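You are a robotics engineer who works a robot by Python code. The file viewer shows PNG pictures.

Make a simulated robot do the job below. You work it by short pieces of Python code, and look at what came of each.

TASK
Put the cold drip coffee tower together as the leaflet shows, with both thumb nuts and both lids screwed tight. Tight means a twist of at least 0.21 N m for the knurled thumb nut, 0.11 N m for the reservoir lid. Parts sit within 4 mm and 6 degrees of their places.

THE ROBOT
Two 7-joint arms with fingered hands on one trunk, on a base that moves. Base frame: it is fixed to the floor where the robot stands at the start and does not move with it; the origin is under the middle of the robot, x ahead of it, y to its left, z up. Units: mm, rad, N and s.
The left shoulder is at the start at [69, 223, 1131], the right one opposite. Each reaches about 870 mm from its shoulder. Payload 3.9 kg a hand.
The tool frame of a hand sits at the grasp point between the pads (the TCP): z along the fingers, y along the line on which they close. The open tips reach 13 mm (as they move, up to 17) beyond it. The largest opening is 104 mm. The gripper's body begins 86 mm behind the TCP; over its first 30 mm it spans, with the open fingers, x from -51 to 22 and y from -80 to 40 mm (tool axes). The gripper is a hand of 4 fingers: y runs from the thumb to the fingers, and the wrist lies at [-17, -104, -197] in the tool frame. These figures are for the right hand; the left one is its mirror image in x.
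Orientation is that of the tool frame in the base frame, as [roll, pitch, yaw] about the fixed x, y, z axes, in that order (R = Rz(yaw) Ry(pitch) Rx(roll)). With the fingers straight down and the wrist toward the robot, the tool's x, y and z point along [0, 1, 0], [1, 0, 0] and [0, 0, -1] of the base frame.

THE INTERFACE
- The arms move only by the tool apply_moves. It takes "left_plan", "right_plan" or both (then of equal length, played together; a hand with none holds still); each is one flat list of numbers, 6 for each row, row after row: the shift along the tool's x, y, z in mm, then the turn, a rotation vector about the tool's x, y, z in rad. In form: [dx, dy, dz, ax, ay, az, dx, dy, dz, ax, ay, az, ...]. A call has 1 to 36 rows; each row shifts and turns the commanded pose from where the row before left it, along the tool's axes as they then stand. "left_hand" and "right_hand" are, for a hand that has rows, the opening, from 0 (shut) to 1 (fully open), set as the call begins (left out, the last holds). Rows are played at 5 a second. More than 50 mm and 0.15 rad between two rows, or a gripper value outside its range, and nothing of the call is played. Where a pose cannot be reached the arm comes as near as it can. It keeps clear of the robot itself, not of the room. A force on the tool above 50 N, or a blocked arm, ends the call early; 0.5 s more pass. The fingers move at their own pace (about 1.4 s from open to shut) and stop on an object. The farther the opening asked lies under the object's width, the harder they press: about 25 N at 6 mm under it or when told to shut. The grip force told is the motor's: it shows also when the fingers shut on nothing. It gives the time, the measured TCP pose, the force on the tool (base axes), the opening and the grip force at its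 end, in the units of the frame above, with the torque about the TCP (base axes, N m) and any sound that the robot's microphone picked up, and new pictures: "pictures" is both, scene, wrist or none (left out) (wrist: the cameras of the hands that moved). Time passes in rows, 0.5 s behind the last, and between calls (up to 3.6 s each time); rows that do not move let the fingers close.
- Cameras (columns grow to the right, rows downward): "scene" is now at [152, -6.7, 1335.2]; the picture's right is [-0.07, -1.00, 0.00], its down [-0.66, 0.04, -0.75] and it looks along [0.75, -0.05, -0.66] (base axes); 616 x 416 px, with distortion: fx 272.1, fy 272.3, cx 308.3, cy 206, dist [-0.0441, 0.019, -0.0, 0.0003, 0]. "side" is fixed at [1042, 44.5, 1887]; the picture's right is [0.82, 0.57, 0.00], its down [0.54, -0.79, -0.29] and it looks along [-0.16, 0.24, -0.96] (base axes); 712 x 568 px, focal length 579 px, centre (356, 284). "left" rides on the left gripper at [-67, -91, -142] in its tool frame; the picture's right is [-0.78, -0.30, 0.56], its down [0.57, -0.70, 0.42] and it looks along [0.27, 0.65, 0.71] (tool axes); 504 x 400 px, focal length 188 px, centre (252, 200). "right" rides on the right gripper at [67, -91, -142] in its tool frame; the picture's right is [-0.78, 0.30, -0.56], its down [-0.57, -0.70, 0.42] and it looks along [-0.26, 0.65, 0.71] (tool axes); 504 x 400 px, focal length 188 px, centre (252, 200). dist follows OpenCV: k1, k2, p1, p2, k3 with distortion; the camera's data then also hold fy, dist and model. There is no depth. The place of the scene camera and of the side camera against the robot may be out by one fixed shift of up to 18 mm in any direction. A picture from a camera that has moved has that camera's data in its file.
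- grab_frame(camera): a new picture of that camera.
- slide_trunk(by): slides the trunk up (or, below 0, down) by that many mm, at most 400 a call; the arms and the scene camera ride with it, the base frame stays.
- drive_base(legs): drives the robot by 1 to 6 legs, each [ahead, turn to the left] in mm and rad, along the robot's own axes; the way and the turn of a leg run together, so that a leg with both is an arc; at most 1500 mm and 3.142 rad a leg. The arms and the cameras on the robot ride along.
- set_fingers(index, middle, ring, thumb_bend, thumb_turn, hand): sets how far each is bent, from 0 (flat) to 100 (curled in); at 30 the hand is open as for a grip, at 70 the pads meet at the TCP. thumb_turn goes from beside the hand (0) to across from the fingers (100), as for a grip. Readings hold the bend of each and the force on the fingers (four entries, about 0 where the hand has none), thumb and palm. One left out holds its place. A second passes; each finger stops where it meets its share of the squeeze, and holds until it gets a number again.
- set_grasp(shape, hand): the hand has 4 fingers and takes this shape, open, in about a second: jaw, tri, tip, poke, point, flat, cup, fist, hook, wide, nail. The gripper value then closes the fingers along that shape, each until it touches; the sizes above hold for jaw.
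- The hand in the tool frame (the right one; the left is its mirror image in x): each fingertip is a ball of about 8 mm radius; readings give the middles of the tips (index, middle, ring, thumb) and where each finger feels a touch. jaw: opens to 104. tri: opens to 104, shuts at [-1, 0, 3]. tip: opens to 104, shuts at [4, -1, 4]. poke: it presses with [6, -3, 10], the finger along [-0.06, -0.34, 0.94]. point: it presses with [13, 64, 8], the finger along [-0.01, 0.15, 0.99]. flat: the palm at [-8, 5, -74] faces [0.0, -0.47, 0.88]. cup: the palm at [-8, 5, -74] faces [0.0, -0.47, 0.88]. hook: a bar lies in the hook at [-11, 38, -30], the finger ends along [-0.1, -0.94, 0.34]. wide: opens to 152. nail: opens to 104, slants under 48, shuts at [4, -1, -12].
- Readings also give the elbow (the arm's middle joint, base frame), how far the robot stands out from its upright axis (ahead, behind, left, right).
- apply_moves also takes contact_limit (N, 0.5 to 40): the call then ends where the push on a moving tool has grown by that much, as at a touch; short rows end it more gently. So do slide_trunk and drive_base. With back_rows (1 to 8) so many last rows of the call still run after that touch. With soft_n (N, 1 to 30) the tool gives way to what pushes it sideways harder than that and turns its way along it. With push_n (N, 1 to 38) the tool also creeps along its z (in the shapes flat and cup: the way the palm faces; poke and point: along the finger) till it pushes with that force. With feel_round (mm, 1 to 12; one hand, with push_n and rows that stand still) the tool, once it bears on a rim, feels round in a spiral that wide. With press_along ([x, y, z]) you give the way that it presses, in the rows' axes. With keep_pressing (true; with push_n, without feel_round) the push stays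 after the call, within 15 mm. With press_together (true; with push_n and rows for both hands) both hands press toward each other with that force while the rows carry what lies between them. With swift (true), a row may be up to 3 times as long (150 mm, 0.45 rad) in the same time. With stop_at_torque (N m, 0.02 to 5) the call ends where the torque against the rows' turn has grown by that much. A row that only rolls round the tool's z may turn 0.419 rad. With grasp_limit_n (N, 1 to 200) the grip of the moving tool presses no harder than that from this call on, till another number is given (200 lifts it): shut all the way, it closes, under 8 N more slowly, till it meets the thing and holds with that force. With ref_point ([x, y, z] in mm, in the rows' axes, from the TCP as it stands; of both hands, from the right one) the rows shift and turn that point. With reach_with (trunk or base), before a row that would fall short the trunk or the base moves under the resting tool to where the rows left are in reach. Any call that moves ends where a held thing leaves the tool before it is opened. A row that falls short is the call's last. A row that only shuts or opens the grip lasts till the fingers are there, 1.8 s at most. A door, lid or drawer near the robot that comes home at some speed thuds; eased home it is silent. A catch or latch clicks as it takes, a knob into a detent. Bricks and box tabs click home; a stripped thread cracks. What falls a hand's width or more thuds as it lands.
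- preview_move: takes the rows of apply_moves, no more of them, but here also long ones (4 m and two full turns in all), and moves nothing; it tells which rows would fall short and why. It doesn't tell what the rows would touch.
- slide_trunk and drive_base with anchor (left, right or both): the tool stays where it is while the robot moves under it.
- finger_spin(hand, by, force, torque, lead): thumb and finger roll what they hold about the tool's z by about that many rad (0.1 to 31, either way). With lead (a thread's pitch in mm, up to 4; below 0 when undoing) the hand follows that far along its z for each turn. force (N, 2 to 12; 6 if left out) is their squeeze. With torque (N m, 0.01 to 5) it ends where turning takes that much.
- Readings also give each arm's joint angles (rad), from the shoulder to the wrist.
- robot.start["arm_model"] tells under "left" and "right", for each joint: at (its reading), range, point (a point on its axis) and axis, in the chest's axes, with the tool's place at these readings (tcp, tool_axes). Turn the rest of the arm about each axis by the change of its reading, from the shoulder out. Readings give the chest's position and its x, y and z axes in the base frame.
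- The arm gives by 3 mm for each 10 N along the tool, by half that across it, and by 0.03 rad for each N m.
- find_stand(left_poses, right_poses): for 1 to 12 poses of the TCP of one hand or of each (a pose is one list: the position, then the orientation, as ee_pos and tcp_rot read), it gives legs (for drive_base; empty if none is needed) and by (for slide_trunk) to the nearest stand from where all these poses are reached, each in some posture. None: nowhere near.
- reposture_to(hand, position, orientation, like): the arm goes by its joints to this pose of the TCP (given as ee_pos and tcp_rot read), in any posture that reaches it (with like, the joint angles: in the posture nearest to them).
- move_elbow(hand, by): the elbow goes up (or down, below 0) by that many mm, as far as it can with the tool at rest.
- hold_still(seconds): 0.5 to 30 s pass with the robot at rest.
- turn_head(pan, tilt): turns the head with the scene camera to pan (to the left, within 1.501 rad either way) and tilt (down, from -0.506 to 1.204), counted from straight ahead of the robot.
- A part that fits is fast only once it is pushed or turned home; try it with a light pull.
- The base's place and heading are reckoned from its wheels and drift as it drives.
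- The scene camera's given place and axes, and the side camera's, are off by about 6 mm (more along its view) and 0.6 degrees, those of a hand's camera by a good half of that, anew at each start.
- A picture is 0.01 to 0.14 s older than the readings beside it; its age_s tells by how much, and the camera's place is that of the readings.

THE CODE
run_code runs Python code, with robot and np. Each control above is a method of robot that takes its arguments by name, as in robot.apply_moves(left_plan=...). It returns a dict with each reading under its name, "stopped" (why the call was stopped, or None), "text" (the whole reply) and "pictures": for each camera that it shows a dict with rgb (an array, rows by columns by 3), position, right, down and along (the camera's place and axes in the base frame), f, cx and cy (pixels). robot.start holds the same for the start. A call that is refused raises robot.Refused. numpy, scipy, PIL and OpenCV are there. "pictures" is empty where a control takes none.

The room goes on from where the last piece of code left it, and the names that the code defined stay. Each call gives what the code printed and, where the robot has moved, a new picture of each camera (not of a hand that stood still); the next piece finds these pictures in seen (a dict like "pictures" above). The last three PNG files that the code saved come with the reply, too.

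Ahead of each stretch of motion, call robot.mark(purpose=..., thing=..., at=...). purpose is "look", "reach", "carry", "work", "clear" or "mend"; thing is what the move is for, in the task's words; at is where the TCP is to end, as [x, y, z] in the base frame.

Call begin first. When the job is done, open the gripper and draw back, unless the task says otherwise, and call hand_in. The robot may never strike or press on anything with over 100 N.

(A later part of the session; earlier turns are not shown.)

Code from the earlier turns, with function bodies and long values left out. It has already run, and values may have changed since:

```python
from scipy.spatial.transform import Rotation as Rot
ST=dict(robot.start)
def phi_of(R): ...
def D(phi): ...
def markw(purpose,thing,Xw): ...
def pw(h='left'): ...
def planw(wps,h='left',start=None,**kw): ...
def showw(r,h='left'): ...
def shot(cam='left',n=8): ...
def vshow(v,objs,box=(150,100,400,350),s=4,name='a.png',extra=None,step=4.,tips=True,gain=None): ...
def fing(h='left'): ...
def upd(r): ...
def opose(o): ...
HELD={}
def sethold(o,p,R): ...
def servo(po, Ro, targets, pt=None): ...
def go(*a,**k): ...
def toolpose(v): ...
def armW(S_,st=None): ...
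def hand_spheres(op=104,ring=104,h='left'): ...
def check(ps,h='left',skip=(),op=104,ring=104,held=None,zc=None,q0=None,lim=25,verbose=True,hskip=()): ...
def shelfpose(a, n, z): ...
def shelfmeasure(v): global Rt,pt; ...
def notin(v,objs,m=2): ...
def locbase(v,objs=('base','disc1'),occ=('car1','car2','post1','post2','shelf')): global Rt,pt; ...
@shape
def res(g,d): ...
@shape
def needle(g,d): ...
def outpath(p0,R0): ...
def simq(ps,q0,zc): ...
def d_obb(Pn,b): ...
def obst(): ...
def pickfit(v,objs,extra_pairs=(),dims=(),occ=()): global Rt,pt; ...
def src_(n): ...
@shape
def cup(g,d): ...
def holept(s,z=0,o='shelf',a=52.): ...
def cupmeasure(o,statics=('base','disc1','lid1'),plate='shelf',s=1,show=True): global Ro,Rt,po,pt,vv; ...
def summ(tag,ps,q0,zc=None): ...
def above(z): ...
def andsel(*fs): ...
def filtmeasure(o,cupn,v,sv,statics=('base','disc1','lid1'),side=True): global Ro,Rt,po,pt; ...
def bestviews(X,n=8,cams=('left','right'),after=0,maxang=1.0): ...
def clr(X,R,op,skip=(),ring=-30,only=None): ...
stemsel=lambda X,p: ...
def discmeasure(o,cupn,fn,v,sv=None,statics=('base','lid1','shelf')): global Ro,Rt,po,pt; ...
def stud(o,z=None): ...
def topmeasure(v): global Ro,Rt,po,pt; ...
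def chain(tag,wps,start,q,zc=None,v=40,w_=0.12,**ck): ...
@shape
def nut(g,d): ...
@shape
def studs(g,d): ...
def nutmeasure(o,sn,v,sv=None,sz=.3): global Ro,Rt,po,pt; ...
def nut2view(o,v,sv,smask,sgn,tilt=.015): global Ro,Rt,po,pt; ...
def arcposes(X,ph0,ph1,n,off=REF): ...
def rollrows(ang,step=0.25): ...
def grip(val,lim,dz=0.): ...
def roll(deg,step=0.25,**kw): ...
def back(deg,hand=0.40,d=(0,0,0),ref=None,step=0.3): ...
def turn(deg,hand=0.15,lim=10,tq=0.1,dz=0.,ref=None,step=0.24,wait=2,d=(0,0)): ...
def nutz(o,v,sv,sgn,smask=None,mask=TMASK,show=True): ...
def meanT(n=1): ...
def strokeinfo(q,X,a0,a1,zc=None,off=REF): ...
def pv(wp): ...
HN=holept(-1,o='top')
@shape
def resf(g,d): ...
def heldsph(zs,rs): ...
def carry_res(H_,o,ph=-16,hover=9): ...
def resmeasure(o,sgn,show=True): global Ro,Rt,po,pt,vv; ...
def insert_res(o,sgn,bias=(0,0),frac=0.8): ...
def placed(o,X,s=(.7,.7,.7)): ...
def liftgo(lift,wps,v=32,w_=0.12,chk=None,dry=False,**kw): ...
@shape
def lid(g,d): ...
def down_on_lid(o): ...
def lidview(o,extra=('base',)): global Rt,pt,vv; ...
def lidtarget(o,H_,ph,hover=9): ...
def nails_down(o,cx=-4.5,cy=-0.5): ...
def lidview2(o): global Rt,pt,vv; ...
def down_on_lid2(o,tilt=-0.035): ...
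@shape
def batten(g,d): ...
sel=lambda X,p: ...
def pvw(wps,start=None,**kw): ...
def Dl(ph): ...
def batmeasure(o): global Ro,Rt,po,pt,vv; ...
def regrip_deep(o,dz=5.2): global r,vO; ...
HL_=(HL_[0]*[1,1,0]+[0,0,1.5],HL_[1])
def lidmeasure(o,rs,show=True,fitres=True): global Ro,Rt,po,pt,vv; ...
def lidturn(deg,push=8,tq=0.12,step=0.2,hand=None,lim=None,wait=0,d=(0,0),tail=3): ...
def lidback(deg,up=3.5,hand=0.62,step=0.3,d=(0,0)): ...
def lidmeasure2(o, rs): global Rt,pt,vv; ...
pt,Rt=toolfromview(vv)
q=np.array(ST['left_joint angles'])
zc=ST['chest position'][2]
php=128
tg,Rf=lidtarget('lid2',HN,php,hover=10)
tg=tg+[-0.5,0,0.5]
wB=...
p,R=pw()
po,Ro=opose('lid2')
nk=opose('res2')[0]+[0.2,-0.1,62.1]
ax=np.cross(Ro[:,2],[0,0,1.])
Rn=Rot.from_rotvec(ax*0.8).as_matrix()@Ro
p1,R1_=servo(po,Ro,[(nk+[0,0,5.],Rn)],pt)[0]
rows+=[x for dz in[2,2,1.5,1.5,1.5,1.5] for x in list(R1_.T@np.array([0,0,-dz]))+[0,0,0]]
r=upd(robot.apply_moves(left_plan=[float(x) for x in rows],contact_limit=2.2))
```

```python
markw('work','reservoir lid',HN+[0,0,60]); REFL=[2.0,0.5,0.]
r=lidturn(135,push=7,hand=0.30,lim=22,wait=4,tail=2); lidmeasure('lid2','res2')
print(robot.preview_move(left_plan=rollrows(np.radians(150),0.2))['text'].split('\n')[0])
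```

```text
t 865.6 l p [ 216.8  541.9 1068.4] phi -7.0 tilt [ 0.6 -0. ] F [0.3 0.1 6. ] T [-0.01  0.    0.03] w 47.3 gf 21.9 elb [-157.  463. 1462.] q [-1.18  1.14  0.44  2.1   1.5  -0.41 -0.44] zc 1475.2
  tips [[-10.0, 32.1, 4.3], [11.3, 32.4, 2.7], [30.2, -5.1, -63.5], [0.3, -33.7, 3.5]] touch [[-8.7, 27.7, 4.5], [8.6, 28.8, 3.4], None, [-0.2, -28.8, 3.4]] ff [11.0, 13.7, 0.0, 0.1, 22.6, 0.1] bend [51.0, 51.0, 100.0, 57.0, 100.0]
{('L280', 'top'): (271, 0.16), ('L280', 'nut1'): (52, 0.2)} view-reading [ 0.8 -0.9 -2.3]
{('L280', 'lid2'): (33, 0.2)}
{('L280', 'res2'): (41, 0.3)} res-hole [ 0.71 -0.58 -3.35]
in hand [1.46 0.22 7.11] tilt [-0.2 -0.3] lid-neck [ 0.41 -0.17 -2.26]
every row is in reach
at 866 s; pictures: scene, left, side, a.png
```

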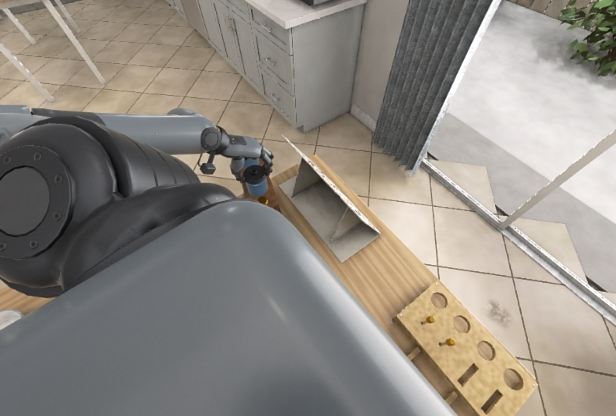

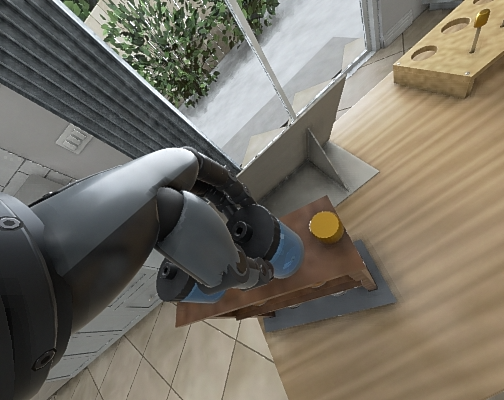

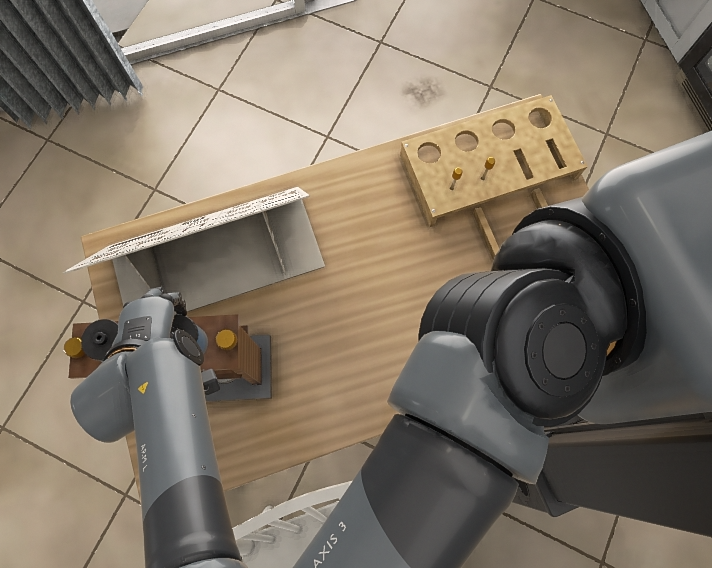

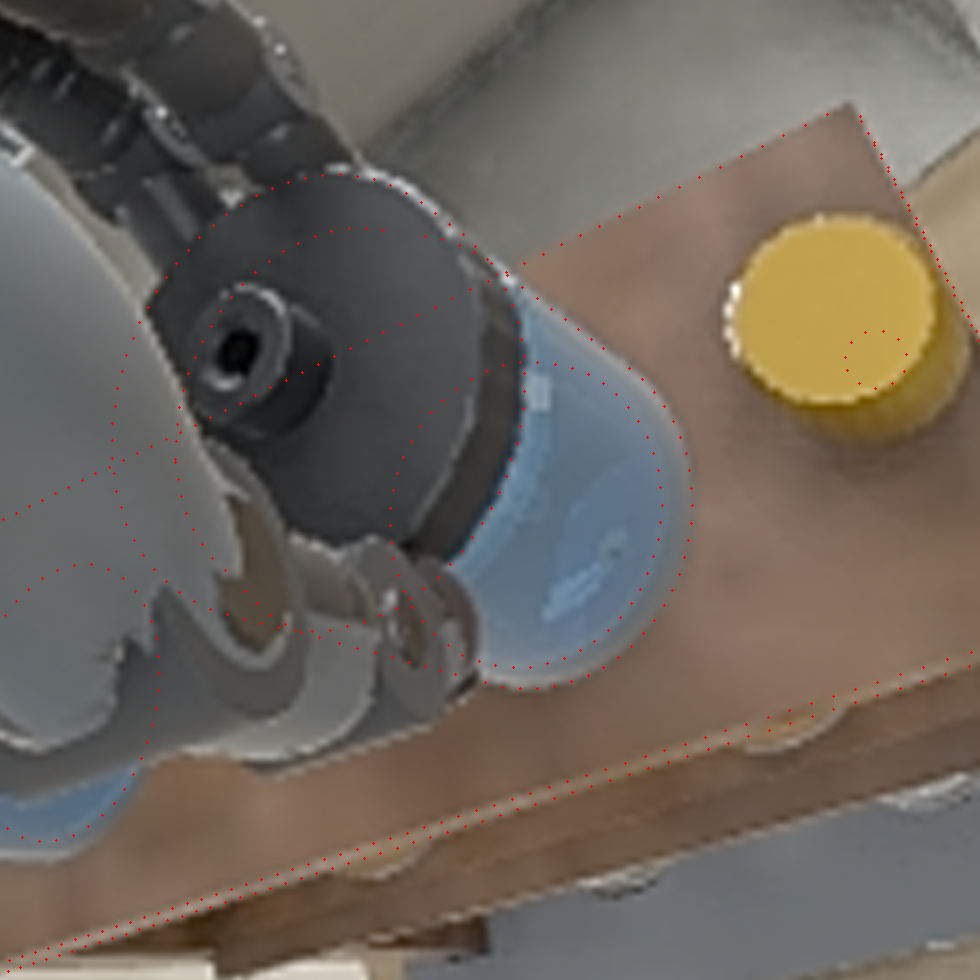

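```python
r=lidturn(150,push=8,tail=2); lidmeasure('lid2','res2'); p,R=pw(); print(p+R@np.array(REFL))
print(robot.preview_move(left_plan=rollrows(-np.radians(288),0.3))['text'].split('\n')[0])
```

```text
t 868.9 l p [ 215.2  545.4 1066.4] phi -157.1 tilt [ 0.3 -0. ] F [ 0.5 -1.8  6.2] T [-0.03  0.12  0.03] w 47.1 gf 22.2 elb [   1.  518. 1408.] q [-0.28  1.36 -0.15  1.77  1.59 -1.78 -2.66] zc 1475.2
  tips [[-10.0, 32.1, 4.3], [11.3, 32.4, 2.7], [30.2, -5.1, -63.5], [0.3, -33.7, 3.5]] touch [[-7.3, 27.8, 4.2], [8.3, 29.3, 2.6], None, [0.2, -28.8, 2.2]] ff [10.5, 14.1, 0.0, 0.0, 22.6, 0.0] bend [51.0, 51.0, 100.0, 57.0, 100.0]
{('L281', 'top'): (176, 0.21), ('L281', 'nut2'): (32, 0.25)} view-reading [ 0.4 -1.2 -2.7]
{('L281', 'lid2'): (33, 0.13)}
{('L281', 'res2'): (41, 0.06)} res-hole [-0.7  -0.54 -3.24]
in hand [1.22 0.61 6.83] tilt [-0.4  0.5] lid-neck [-0.56  0.2  -4.53]
[ 215.537  543.38  1066.402]
every row is in reach
at 869 s; pictures: scene, left, side, a.png
```

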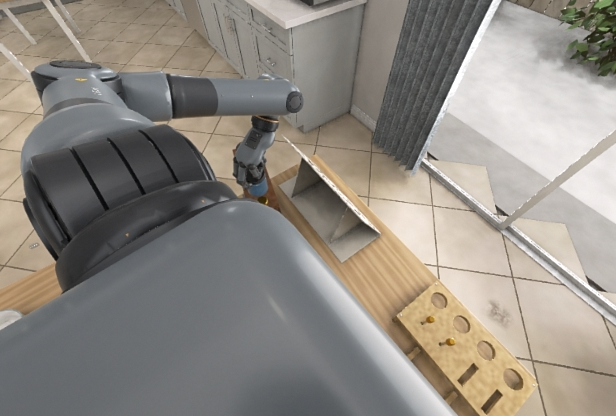

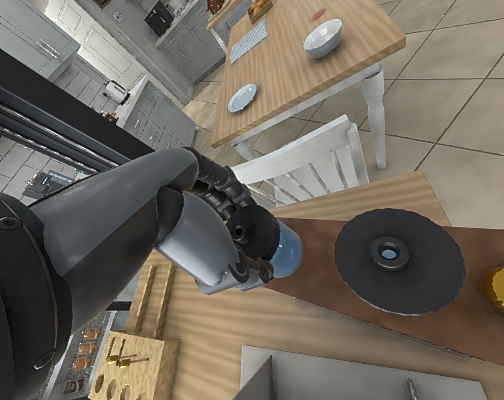

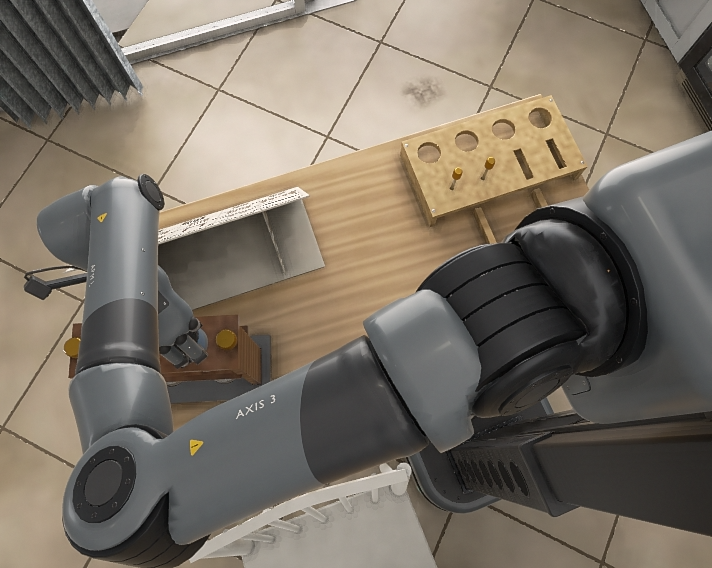

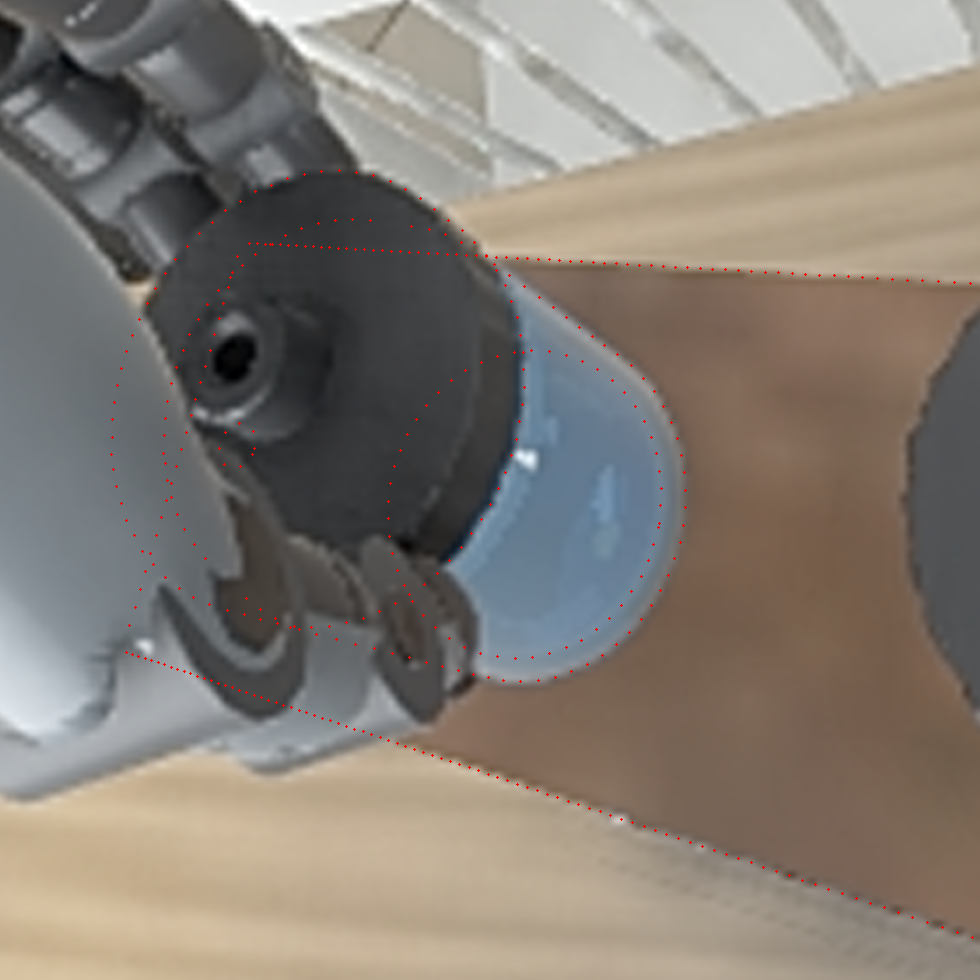

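```python
for b,f in((300,315),(310,325),(320,335)):
    rows=rollrows(-np.radians(b),0.4)+rollrows(np.radians(f),0.4); print(b,f,len(rows)//6,robot.preview_move(left_plan=rows)['text'].split('\n')[0][:250])
q=np.array(ST['left_joint angles']); zc=ST['chest position'][2]
last,qq,Q=strokeinfo(q,np.r_[HN[:2],1064],-157,165,zc,off=np.zeros(3)); print(last,Q[::4].round(2))
ps=arcposes(np.r_[HN[:2],1064],-157,150,40,off=np.zeros(3)); check(ps,op=65,ring=-30,skip=('lid2','res2'),lim=40)
```

```text
300 315 29 every row is in reach
310 325 31 every row is in reach
320 335 31 every row is in reach
-10.0 [[-0.28  1.34 -0.13  1.74  1.63 -1.77 -2.57]
 [-0.37  1.3   0.03  1.66  1.8  -1.68 -2.27]
 [-0.54  1.24  0.21  1.66  1.91 -1.5  -1.95]
 [-0.73  1.15  0.38  1.74  1.93 -1.26 -1.62]
 [-0.91  1.06  0.47  1.9   1.84 -0.94 -1.21]
 [-1.09  1.05  0.44  2.08  1.5  -0.54 -0.55]]
rows 40 ikfail [39] q [-0.   -0.04  0.56  1.79 -0.67 -1.98  1.79] min|q6| 0.47 elbow [  57.  244. 1186.] near {('hand', 'lid1'): (15, 27), ('hand', 'nut1'): (29, 3), ('hand', 'res1'): (21, 31)}
at 869 s; pictures: scene, side
```

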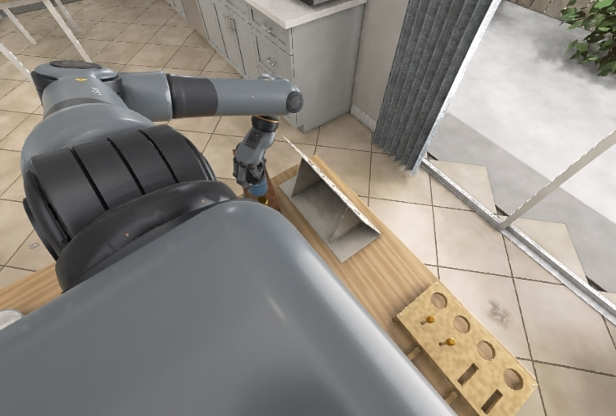

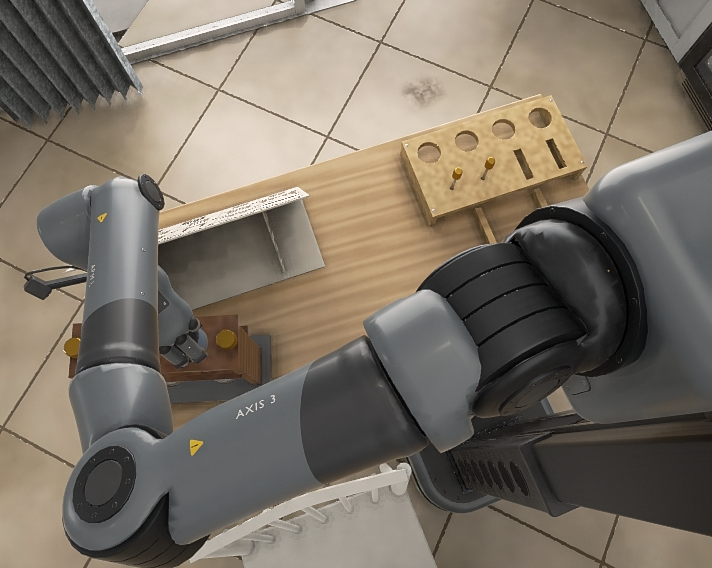

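```python
r=lidback(315,up=4.4,hand=0.60); lidmeasure2('lid2','res2')
```

```text
t 874.5 l p [ 218.4  546.7 1067.7] phi 157.9 tilt [ 0.5 -0.2] F [0.2 0.1 0.3] T [ 0.01 -0.02 -0.01] w 62.9 gf 0.1 elb [  82.  240. 1188.] q [ 0.1  -0.06  0.68  1.74 -0.74 -2.02  1.83] zc 1474.8
{('L282', 'lid2'): (33, 0.12)}
view-reading [-1.1 -2.1 -1.1] in hand [1.74 0.44 8.39] lid-neck [-0.47  0.01 -3.13]
at 875 s; pictures: scene, left, side, a.png
```

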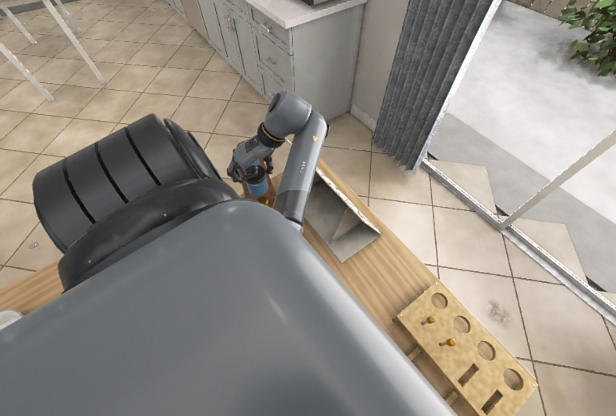

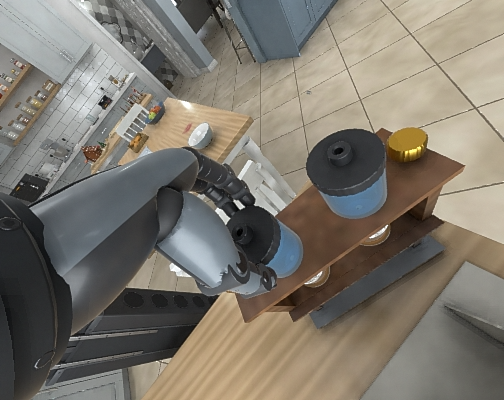

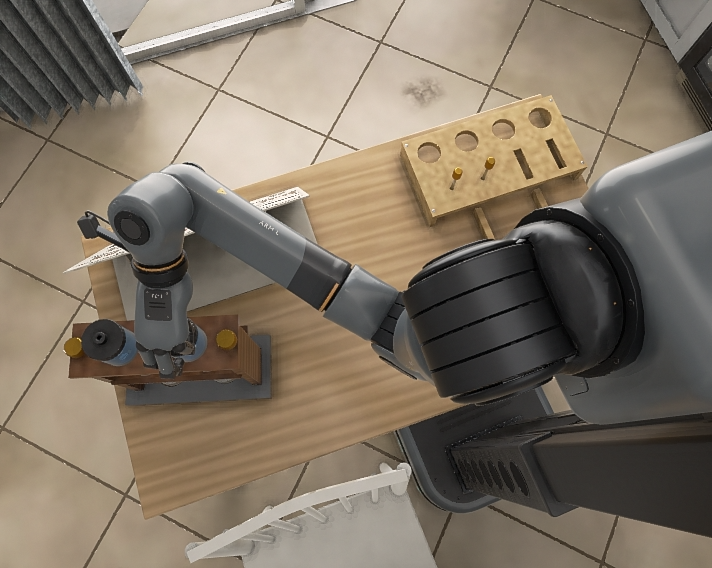

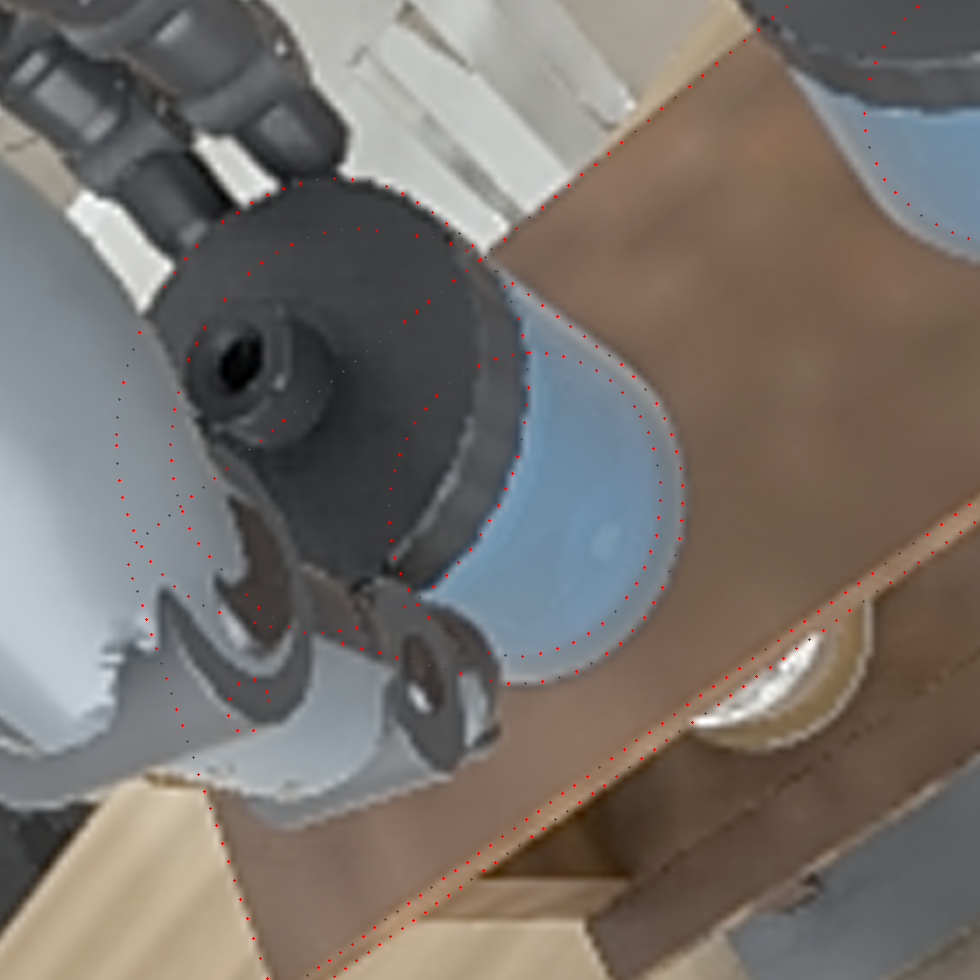

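```python
r=upd(robot.apply_moves(left_plan=[0.6,0.0,0.4,0,0,0]+[0.]*6,left_hand=0.25,grasp_limit_n=200)); showw(r); fing()
HELD['lid2']=(np.array([1.4,.4,7.9]),np.diag([1.,-1,-1])); REFL=[2.0,0.7,0.]
r=lidturn(240,push=10,wait=3,tail=2,tq=0.12); lidmeasure('lid2','res2')
```

```text
t 876.7 l p [ 216.3  546.6 1067.2] phi 157.9 tilt [ 0.6 -0.2] F [ 0.7 -0.5 -0.8] T [-0.01 -0.02  0.  ] w 47.5 gf 25.0 elb [  86.  240. 1190.] q [ 0.1  -0.06  0.68  1.74 -0.73 -2.01  1.83] zc 1474.9
  tips [[-10.2, 32.7, 3.8], [10.8, 33.1, 4.3], [29.5, -5.0, -64.1], [0.5, -33.1, 3.8]] touch [[-8.5, 28.4, 4.5], [10.2, 29.0, 3.8], None, [-0.1, -28.5, 2.4]] ff [12.1, 13.3, 0.1, 0.1, 24.7, 0.0] bend [50.0, 50.0, 100.0, 53.0, 100.0]
t 882.3 l p [ 215.4  544.  1062.1] phi -82.2 tilt [0.6 0.1] F [ 1.9  0.  10.2] T [-0.11 -0.02  0.08] w 46.9 gf 25.5 elb [ -77.  483. 1362.] q [-0.57  1.06  0.37  1.68  1.8  -1.52 -1.8 ] zc 1473.8
  tips [[-10.2, 32.7, 3.8], [11.4, 33.0, 3.9], [29.7, -4.1, -65.5], [0.5, -33.1, 3.8]] touch [[-7.9, 29.3, 4.0], [9.8, 28.3, 4.3], None, [-1.1, -29.0, 3.2]] ff [12.6, 14.4, 0.1, 0.0, 25.0, 0.1] bend [50.0, 51.0, 100.0, 56.0, 100.0]
{('L283', 'top'): (286, 0.15), ('L283', 'nut1'): (31, 0.12)} view-reading [ 1.2 -2.9 -2.7]
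{('L283', 'lid2'): (33, 0.29)}
{('L283', 'res2'): (35, 0.24)} res-hole [ 0.09 -0.88 -3.22]
in hand [1.59 1.18 7.46] tilt [-0.4 -0.4] lid-neck [ 1.54 -2.15 -9.46]
at 882 s; pictures: scene, left, side, a.png
```

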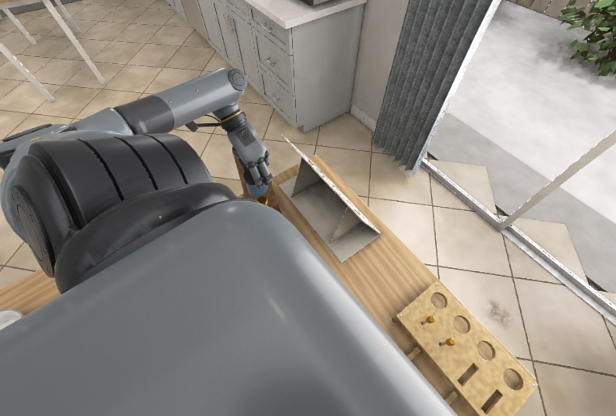

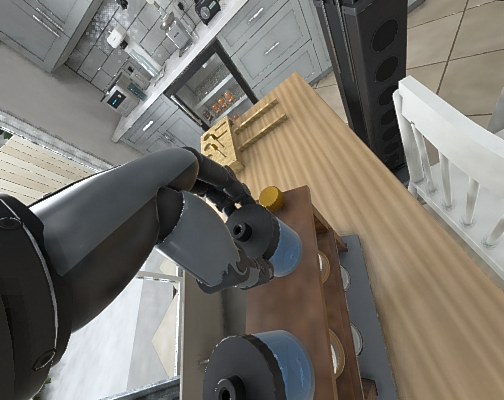

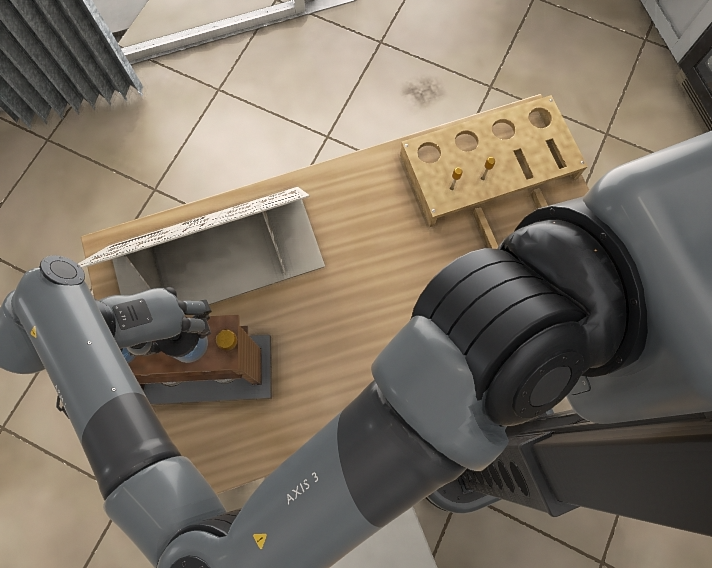

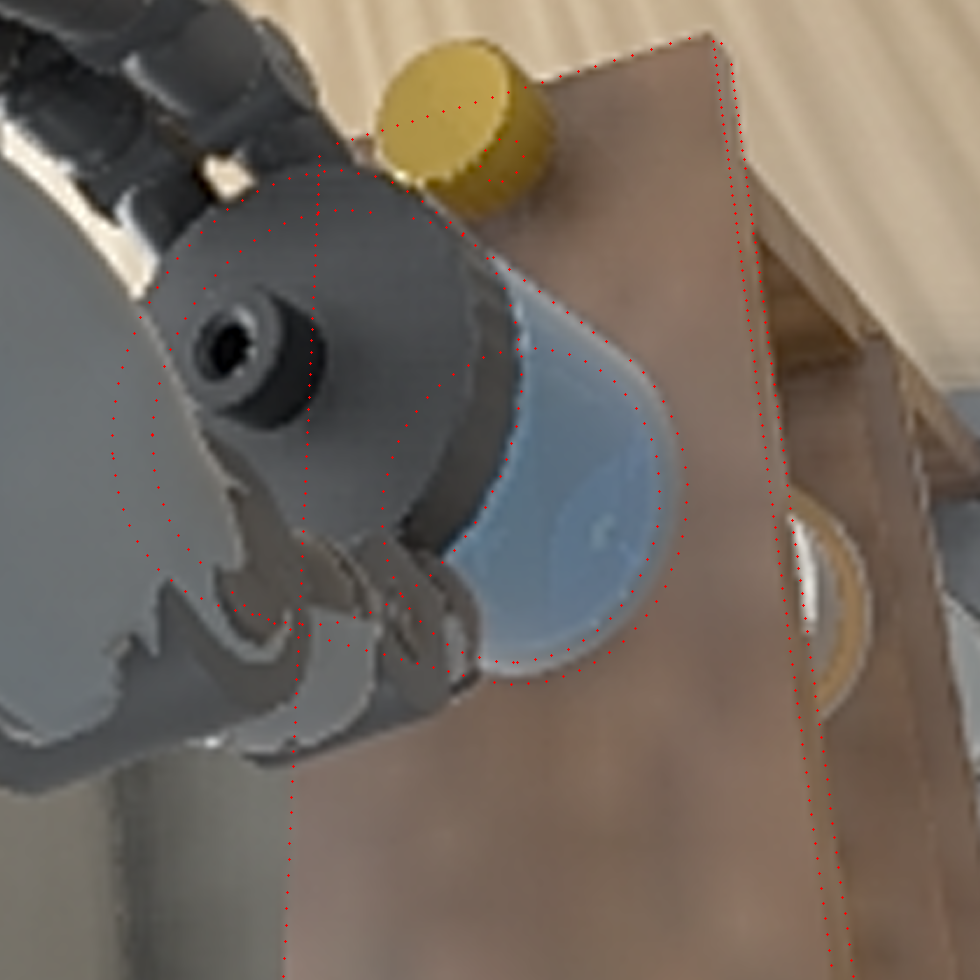

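```python
rows=[0.7,0.1,0,0,0,0]+[0.]*6*2+[x for _ in range(7) for x in(0.,0.,0.,0.,0.,0.06)]+[0.]*6*4
r=upd(robot.apply_moves(left_plan=[float(x) for x in rows],push_n=13,ref_point=list(REFL),stop_at_torque=0.18)); showw(r); fing(); lidmeasure('lid2','res2')
```

```text
t 885.3 l p [ 213.5  544.7 1060. ] phi -106.3 tilt [0.4 0. ] F [ 0.7  0.7 13.5] T [-0.12  0.02  0.1 ] w 46.6 gf 25.1 elb [ -42.  497. 1365.] q [-0.44  1.14  0.21  1.63  1.75 -1.69 -2.09] zc 1475.2
  tips [[-10.2, 32.7, 3.8], [11.4, 33.0, 3.9], [29.7, -4.1, -65.5], [0.5, -33.1, 3.8]] touch [[-8.3, 27.9, 3.9], [9.2, 28.6, 3.6], None, [0.3, -28.8, 3.5]] ff [12.8, 15.8, 0.1, 0.0, 26.3, 0.2] bend [51.0, 51.0, 100.0, 58.0, 100.0]
{('L284', 'top'): (372, 0.1), ('L284', 'nut1'): (8, 0.13)} view-reading [ 2.8 -2.9 -2.8]
{('L284', 'lid2'): (32, 0.19)}
{('L284', 'res2'): (39, 0.26)} res-hole [ 0.54 -0.71 -3.24]
in hand [2.01 0.95 7.5 ] tilt [-0.6 -0. ] lid-neck [  0.69  -2.18 -11.67]
at 885 s; pictures: scene, left, side, a.png
```

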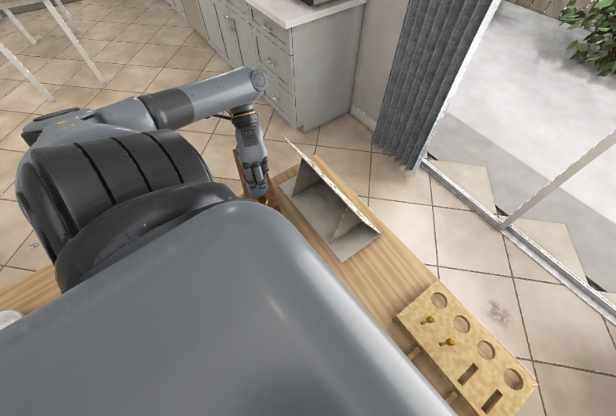

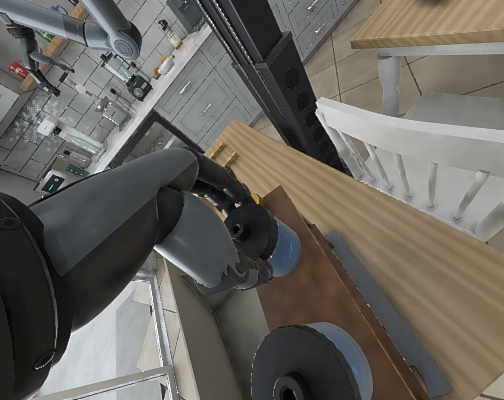

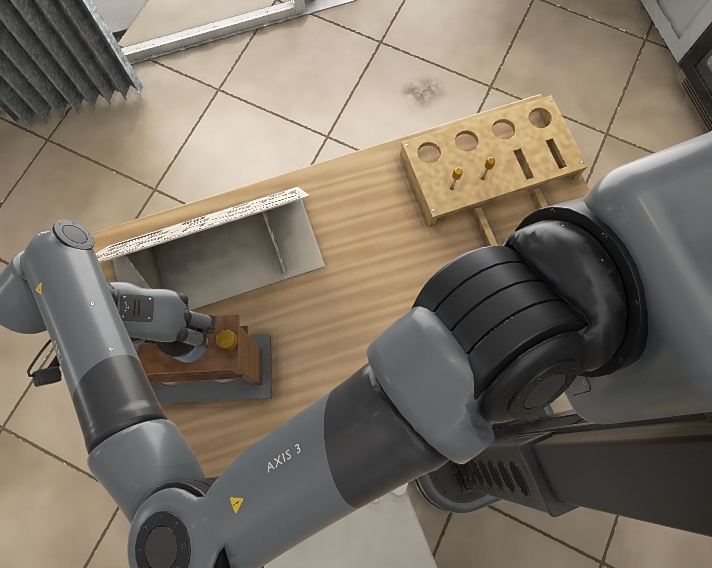

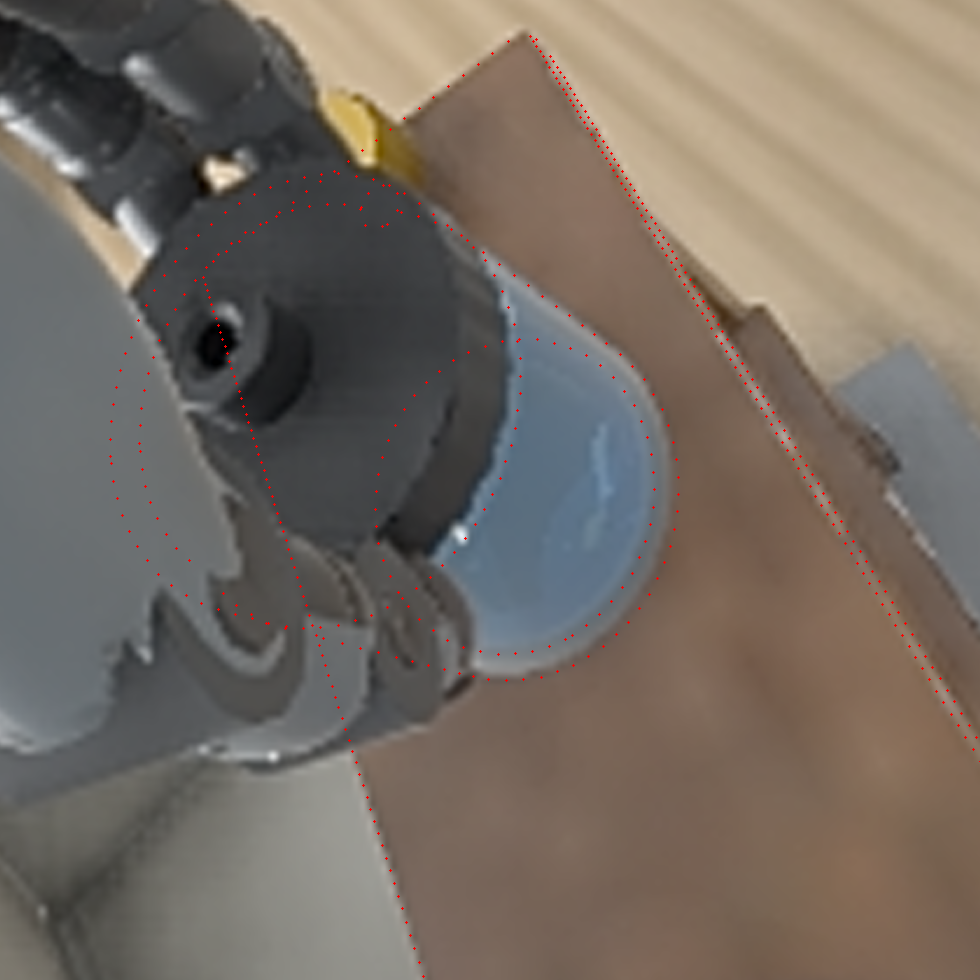

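```python
print(robot.preview_move(left_plan=rollrows(-np.radians(55),0.25))['text'].split('\n')[0])
rows=[0,0,-7.4,0,0,0]+[0,0,-2,0,0,0]+[x for k in range(5) for x in(0,0,-(5,5,3.5,1,0)[k],0,0,-(0.1,0.2,0.25,0.25,0.12)[k])]
r=upd(robot.apply_moves(left_plan=[float(x) for x in rows],left_hand=0.58,ref_point=list(REFL))); showw(r); fing()
placed('lid2',[HN[0],HN[1],1052.5]); lidmeasure2('lid2','res2')
```

```text
every row is in reach
Traceback (most recent call last):
  File "code383", line 3, in <module>
    r=upd(robot.apply_moves(left_plan=[float(x) for x in rows],left_hand=0.58,ref_point=list(REFL))); showw(r); fing()
          ~~~~~~~~~~~~~~~~~^^^^^^^^^^^^^^^^^^^^^^^^^^^^^^^^^^^^^^^^^^^^^^^^^^^^^^^^^^^^^^^^^^^^^^^^
Refused: row 4 steps farther than a row can; nothing moved
at 885 s; pictures: scene, side
```

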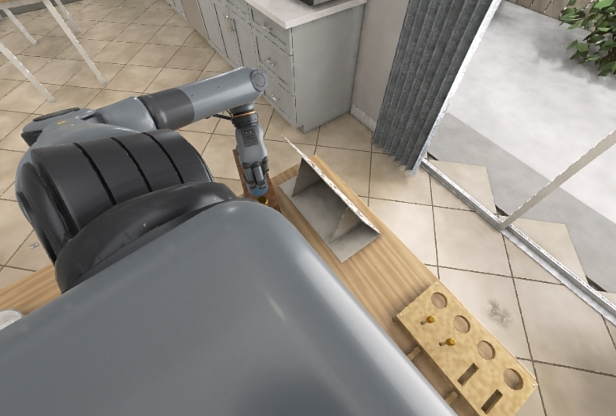

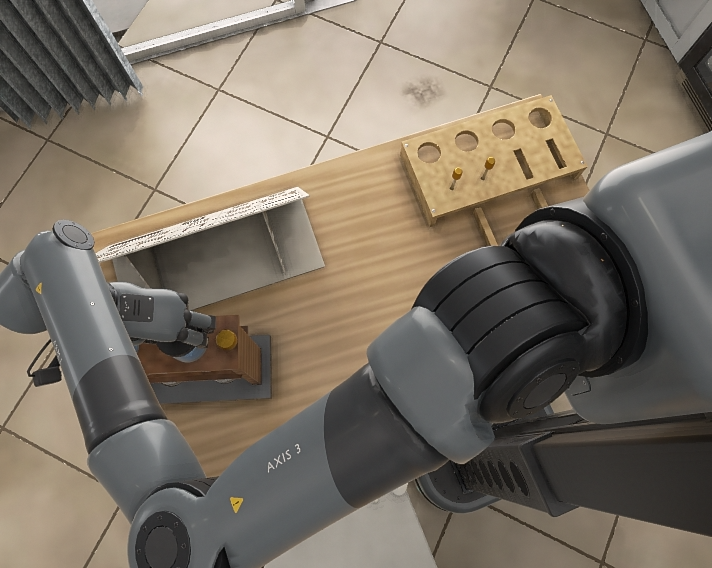

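```python
print(pw(), phi_of(pw()[1])); fing()
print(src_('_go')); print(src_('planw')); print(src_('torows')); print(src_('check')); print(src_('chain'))
v0=shot('left',6); vshow(v0,['lid2','res2','top'],box=(150,130,400,350),s=4,name='a.png',gain=.7,step=2.5,tips=True)
```

```text
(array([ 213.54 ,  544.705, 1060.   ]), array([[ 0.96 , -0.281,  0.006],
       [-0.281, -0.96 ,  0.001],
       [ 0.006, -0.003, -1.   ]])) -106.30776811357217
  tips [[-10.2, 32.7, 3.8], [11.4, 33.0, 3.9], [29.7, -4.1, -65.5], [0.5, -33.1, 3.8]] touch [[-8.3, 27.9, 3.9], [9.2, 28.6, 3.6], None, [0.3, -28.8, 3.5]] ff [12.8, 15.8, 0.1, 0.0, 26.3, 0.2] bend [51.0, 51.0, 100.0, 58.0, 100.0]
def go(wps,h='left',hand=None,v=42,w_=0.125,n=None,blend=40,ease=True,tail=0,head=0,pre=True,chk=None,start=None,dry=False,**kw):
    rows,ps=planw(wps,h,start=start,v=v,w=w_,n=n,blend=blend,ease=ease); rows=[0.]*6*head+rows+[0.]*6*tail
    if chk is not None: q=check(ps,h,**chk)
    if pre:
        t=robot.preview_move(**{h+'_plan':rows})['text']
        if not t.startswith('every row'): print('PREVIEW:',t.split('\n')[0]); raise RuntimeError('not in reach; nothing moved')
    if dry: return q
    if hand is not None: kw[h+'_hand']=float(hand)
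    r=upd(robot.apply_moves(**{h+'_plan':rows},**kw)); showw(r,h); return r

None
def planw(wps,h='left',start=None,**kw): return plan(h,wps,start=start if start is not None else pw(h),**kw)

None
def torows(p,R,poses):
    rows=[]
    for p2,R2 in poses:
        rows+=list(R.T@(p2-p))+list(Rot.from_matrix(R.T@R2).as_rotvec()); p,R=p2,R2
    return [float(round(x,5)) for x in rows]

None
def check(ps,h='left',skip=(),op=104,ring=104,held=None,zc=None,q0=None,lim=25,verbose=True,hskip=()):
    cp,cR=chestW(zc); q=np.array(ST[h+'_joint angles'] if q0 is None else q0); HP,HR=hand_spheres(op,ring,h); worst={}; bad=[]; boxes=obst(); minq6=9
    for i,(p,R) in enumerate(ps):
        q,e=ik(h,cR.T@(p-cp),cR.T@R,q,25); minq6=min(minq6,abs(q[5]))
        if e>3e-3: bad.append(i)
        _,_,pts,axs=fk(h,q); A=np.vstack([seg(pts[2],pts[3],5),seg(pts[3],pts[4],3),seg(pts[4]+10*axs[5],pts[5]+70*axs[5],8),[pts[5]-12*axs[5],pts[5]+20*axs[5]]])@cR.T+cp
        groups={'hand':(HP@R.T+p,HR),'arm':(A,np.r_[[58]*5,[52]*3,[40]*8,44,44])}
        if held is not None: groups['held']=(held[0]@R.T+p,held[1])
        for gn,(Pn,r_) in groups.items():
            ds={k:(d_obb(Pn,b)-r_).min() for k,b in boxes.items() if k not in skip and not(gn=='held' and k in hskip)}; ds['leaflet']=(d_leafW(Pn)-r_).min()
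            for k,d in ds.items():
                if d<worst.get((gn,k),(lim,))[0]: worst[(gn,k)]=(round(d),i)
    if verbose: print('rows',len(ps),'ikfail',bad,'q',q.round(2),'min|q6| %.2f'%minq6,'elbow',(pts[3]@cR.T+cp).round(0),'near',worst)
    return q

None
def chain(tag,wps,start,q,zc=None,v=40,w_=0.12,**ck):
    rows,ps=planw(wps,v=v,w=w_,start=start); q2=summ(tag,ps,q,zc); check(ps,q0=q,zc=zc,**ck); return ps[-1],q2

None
at 885 s; pictures: a.png
```

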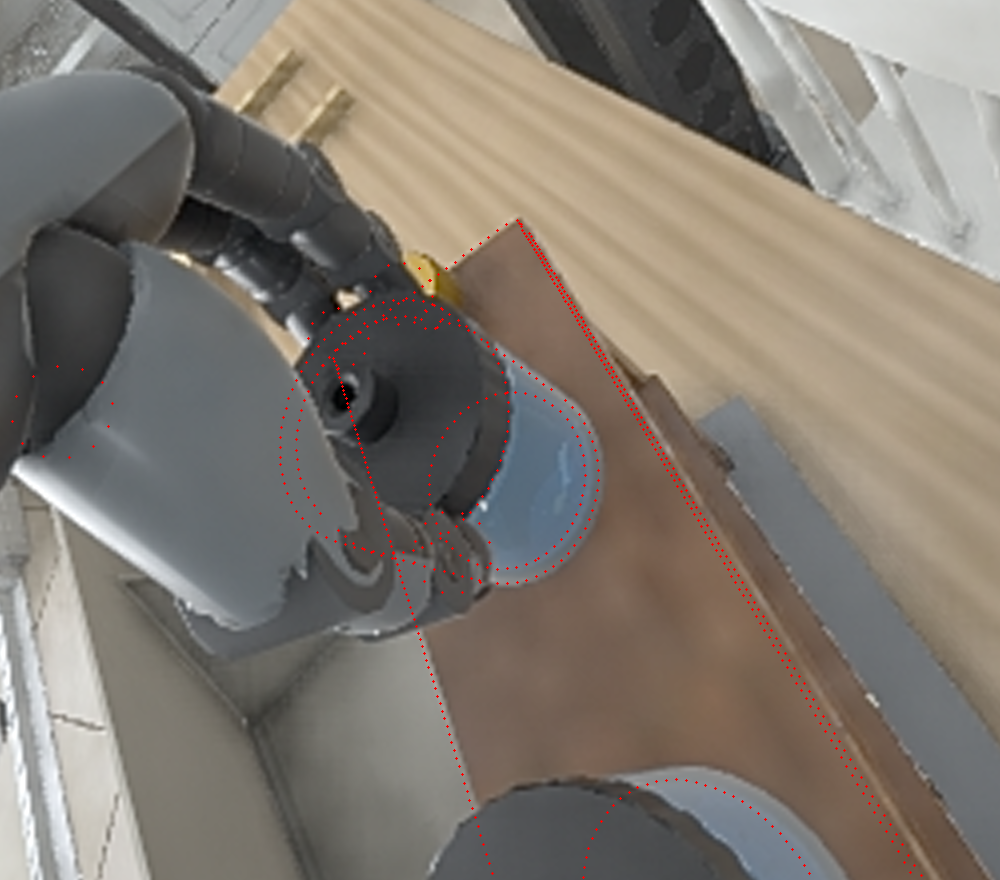

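```python
print(ST['left_grip_width'])
markw('work','reservoir lid',[214,544,1076.5])
rows=[0,0,-7.4,0,0,0]+[0]*6
for a,dz in zip([.10,.145,.145,.145,.145,.12,.07],[3.5,3.5,3,2.5,2,1.2,.8]): rows+=[0,0,-dz,0,0,-a]
rows=[float(x) for x in rows]
r=upd(robot.apply_moves(left_plan=rows,left_hand=0.58,ref_point=list(REFL))); showw(r); fing()
HELD.pop('left',None) if isinstance(HELD,dict) else None
print(HELD)
placed('lid2',[HN[0],HN[1],1052.5]); lidmeasure2('lid2','res2')
```

```text
46.6
t 888.2 l p [ 215.4  542.6 1076. ] phi -56.5 tilt [ 0.3 -0.1] F [0.4 0.6 0.9] T [-0.01  0.02 -0.01] w 60.5 gf 0.0 elb [-119.  462. 1361.] q [-0.73  0.95  0.52  1.83  1.77 -1.32 -1.44] zc 1474.9
  tips [[-9.9, 38.1, 4.5], [10.9, 38.3, 3.9], [30.2, -7.1, -53.6], [-0.1, -38.4, 3.7]] touch None ff [0.0, 0.0, 0.0, 0.0, 0.0, 0.0] bend [47.0, 46.0, 95.0, 47.0, 100.0]
{'car2': (array([21.932, -1.677, 21.091]), array([[-0.681,  0.023, -0.732],
       [ 0.022,  1.   ,  0.011],
       [ 0.732, -0.008, -0.681]])), 'post2': (array([  7.444,  -1.73 , 236.569]), array([[-0.   , -1.   , -0.006],
       [-1.   ,  0.   , -0.   ],
       [ 0.   ,  0.006, -1.   ]])), 'post1': (array([  7.793,  -4.89 , 237.074]), array([[ 0.068,  0.998, -0.01 ],
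       [ 0.998, -0.068,  0.016],
       [ 0.015, -0.011, -1.   ]])), 'shelf': (array([ 1.115, -3.714, -2.077]), array([[ 0.012, -1.   ,  0.003],
       [-1.   , -0.012,  0.   ],
       [-0.   , -0.003, -1.   ]])), 'cup1': (array([ 0.368, -0.457, 19.589]), array([[ 0.532,  0.847, -0.01 ],
       [ 0.847, -0.532,  0.011],
       [ 0.005, -0.014, -1.   ]])), 'cup2': (array([ 0.3, -0.8, 20.3]), array([[ 0.712,  0.702,  0.005],
       [ 0.702, -0.712,  0.002],
       [ 0.004,  0.002, -1.   ]])), 'f1': (array([ 0.8,  2.8, 82.6]), array([[ 0.575,  0.818,  0.007],
       [ 0.818, -0.575, -0.003],
       [ 0.002,  0.007, -1.   ]])), 'f2': (array([ 0.3,  3. , 81. ]), array([[ 0.616,  0.788,  0.001],
       [ 0.788, -0.616,  0.001],
       [ 0.001,  0.   , -1.   ]])), 'disc1': (array([ 0.8, -0.4, 14.1]), array([[-0.915,  0.404, -0.004],
       [ 0.404,  0.915,  0.002],
       [ 0.004, -0.   , -1.   ]])), 'disc2': (array([ 1.9,  0.3, 11.8]), array([[ 0.996,  0.088, -0.002],
       [ 0.088, -0.996, -0.002],
       [-0.002,  0.001, -1.   ]])), 'top': (array([ 0.527, -4.382, -0.712]), array([[-0.   , -1.   ,  0.017],
       [-1.   ,  0.   ,  0.01 ],
       [-0.01 , -0.017, -1.   ]])), 'nut2': (array([-3.9, -0.2, 19.7]), array([[ 0.572,  0.82 ,  0.001],
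       [ 0.82 , -0.572, -0.005],
       [-0.003,  0.003, -1.   ]])), 'nut1': (array([ 1.4,  0.3, 19.5]), array([[-0.818,  0.575, -0.002],
       [ 0.575,  0.818,  0.001],
       [ 0.002, -0.001, -1.   ]])), 'res1': (array([ 0.795,  0.47 , 41.602]), array([[ 0.426,  0.905, -0.014],
       [ 0.905, -0.425,  0.02 ],
       [ 0.012, -0.021, -1.   ]])), 'res2': (array([ 0.7,  0.8, 42.5]), array([[ 0.473,  0.881, -0.002],
       [ 0.881, -0.473,  0.005],
       [ 0.003, -0.004, -1.   ]])), 'lid1': (array([1.4, 0.6, 7.6]), array([[ 1.,  0.,  0.],
       [ 0., -1.,  0.],
       [ 0.,  0., -1.]])), 'lid2': (array([1.4, 0.4, 7.9]), array([[ 1.,  0.,  0.],
       [ 0., -1.,  0.],
       [ 0.,  0., -1.]]))}
{('L286', 'lid2'): (45, 0.09)}
view-reading [ 0.6 -0.9 -2.4] in hand [ 0.97 -0.36 18.6 ] lid-neck [-0.16 -0.81 -6.31]
at 888 s; pictures: scene, left, side, a.png
```

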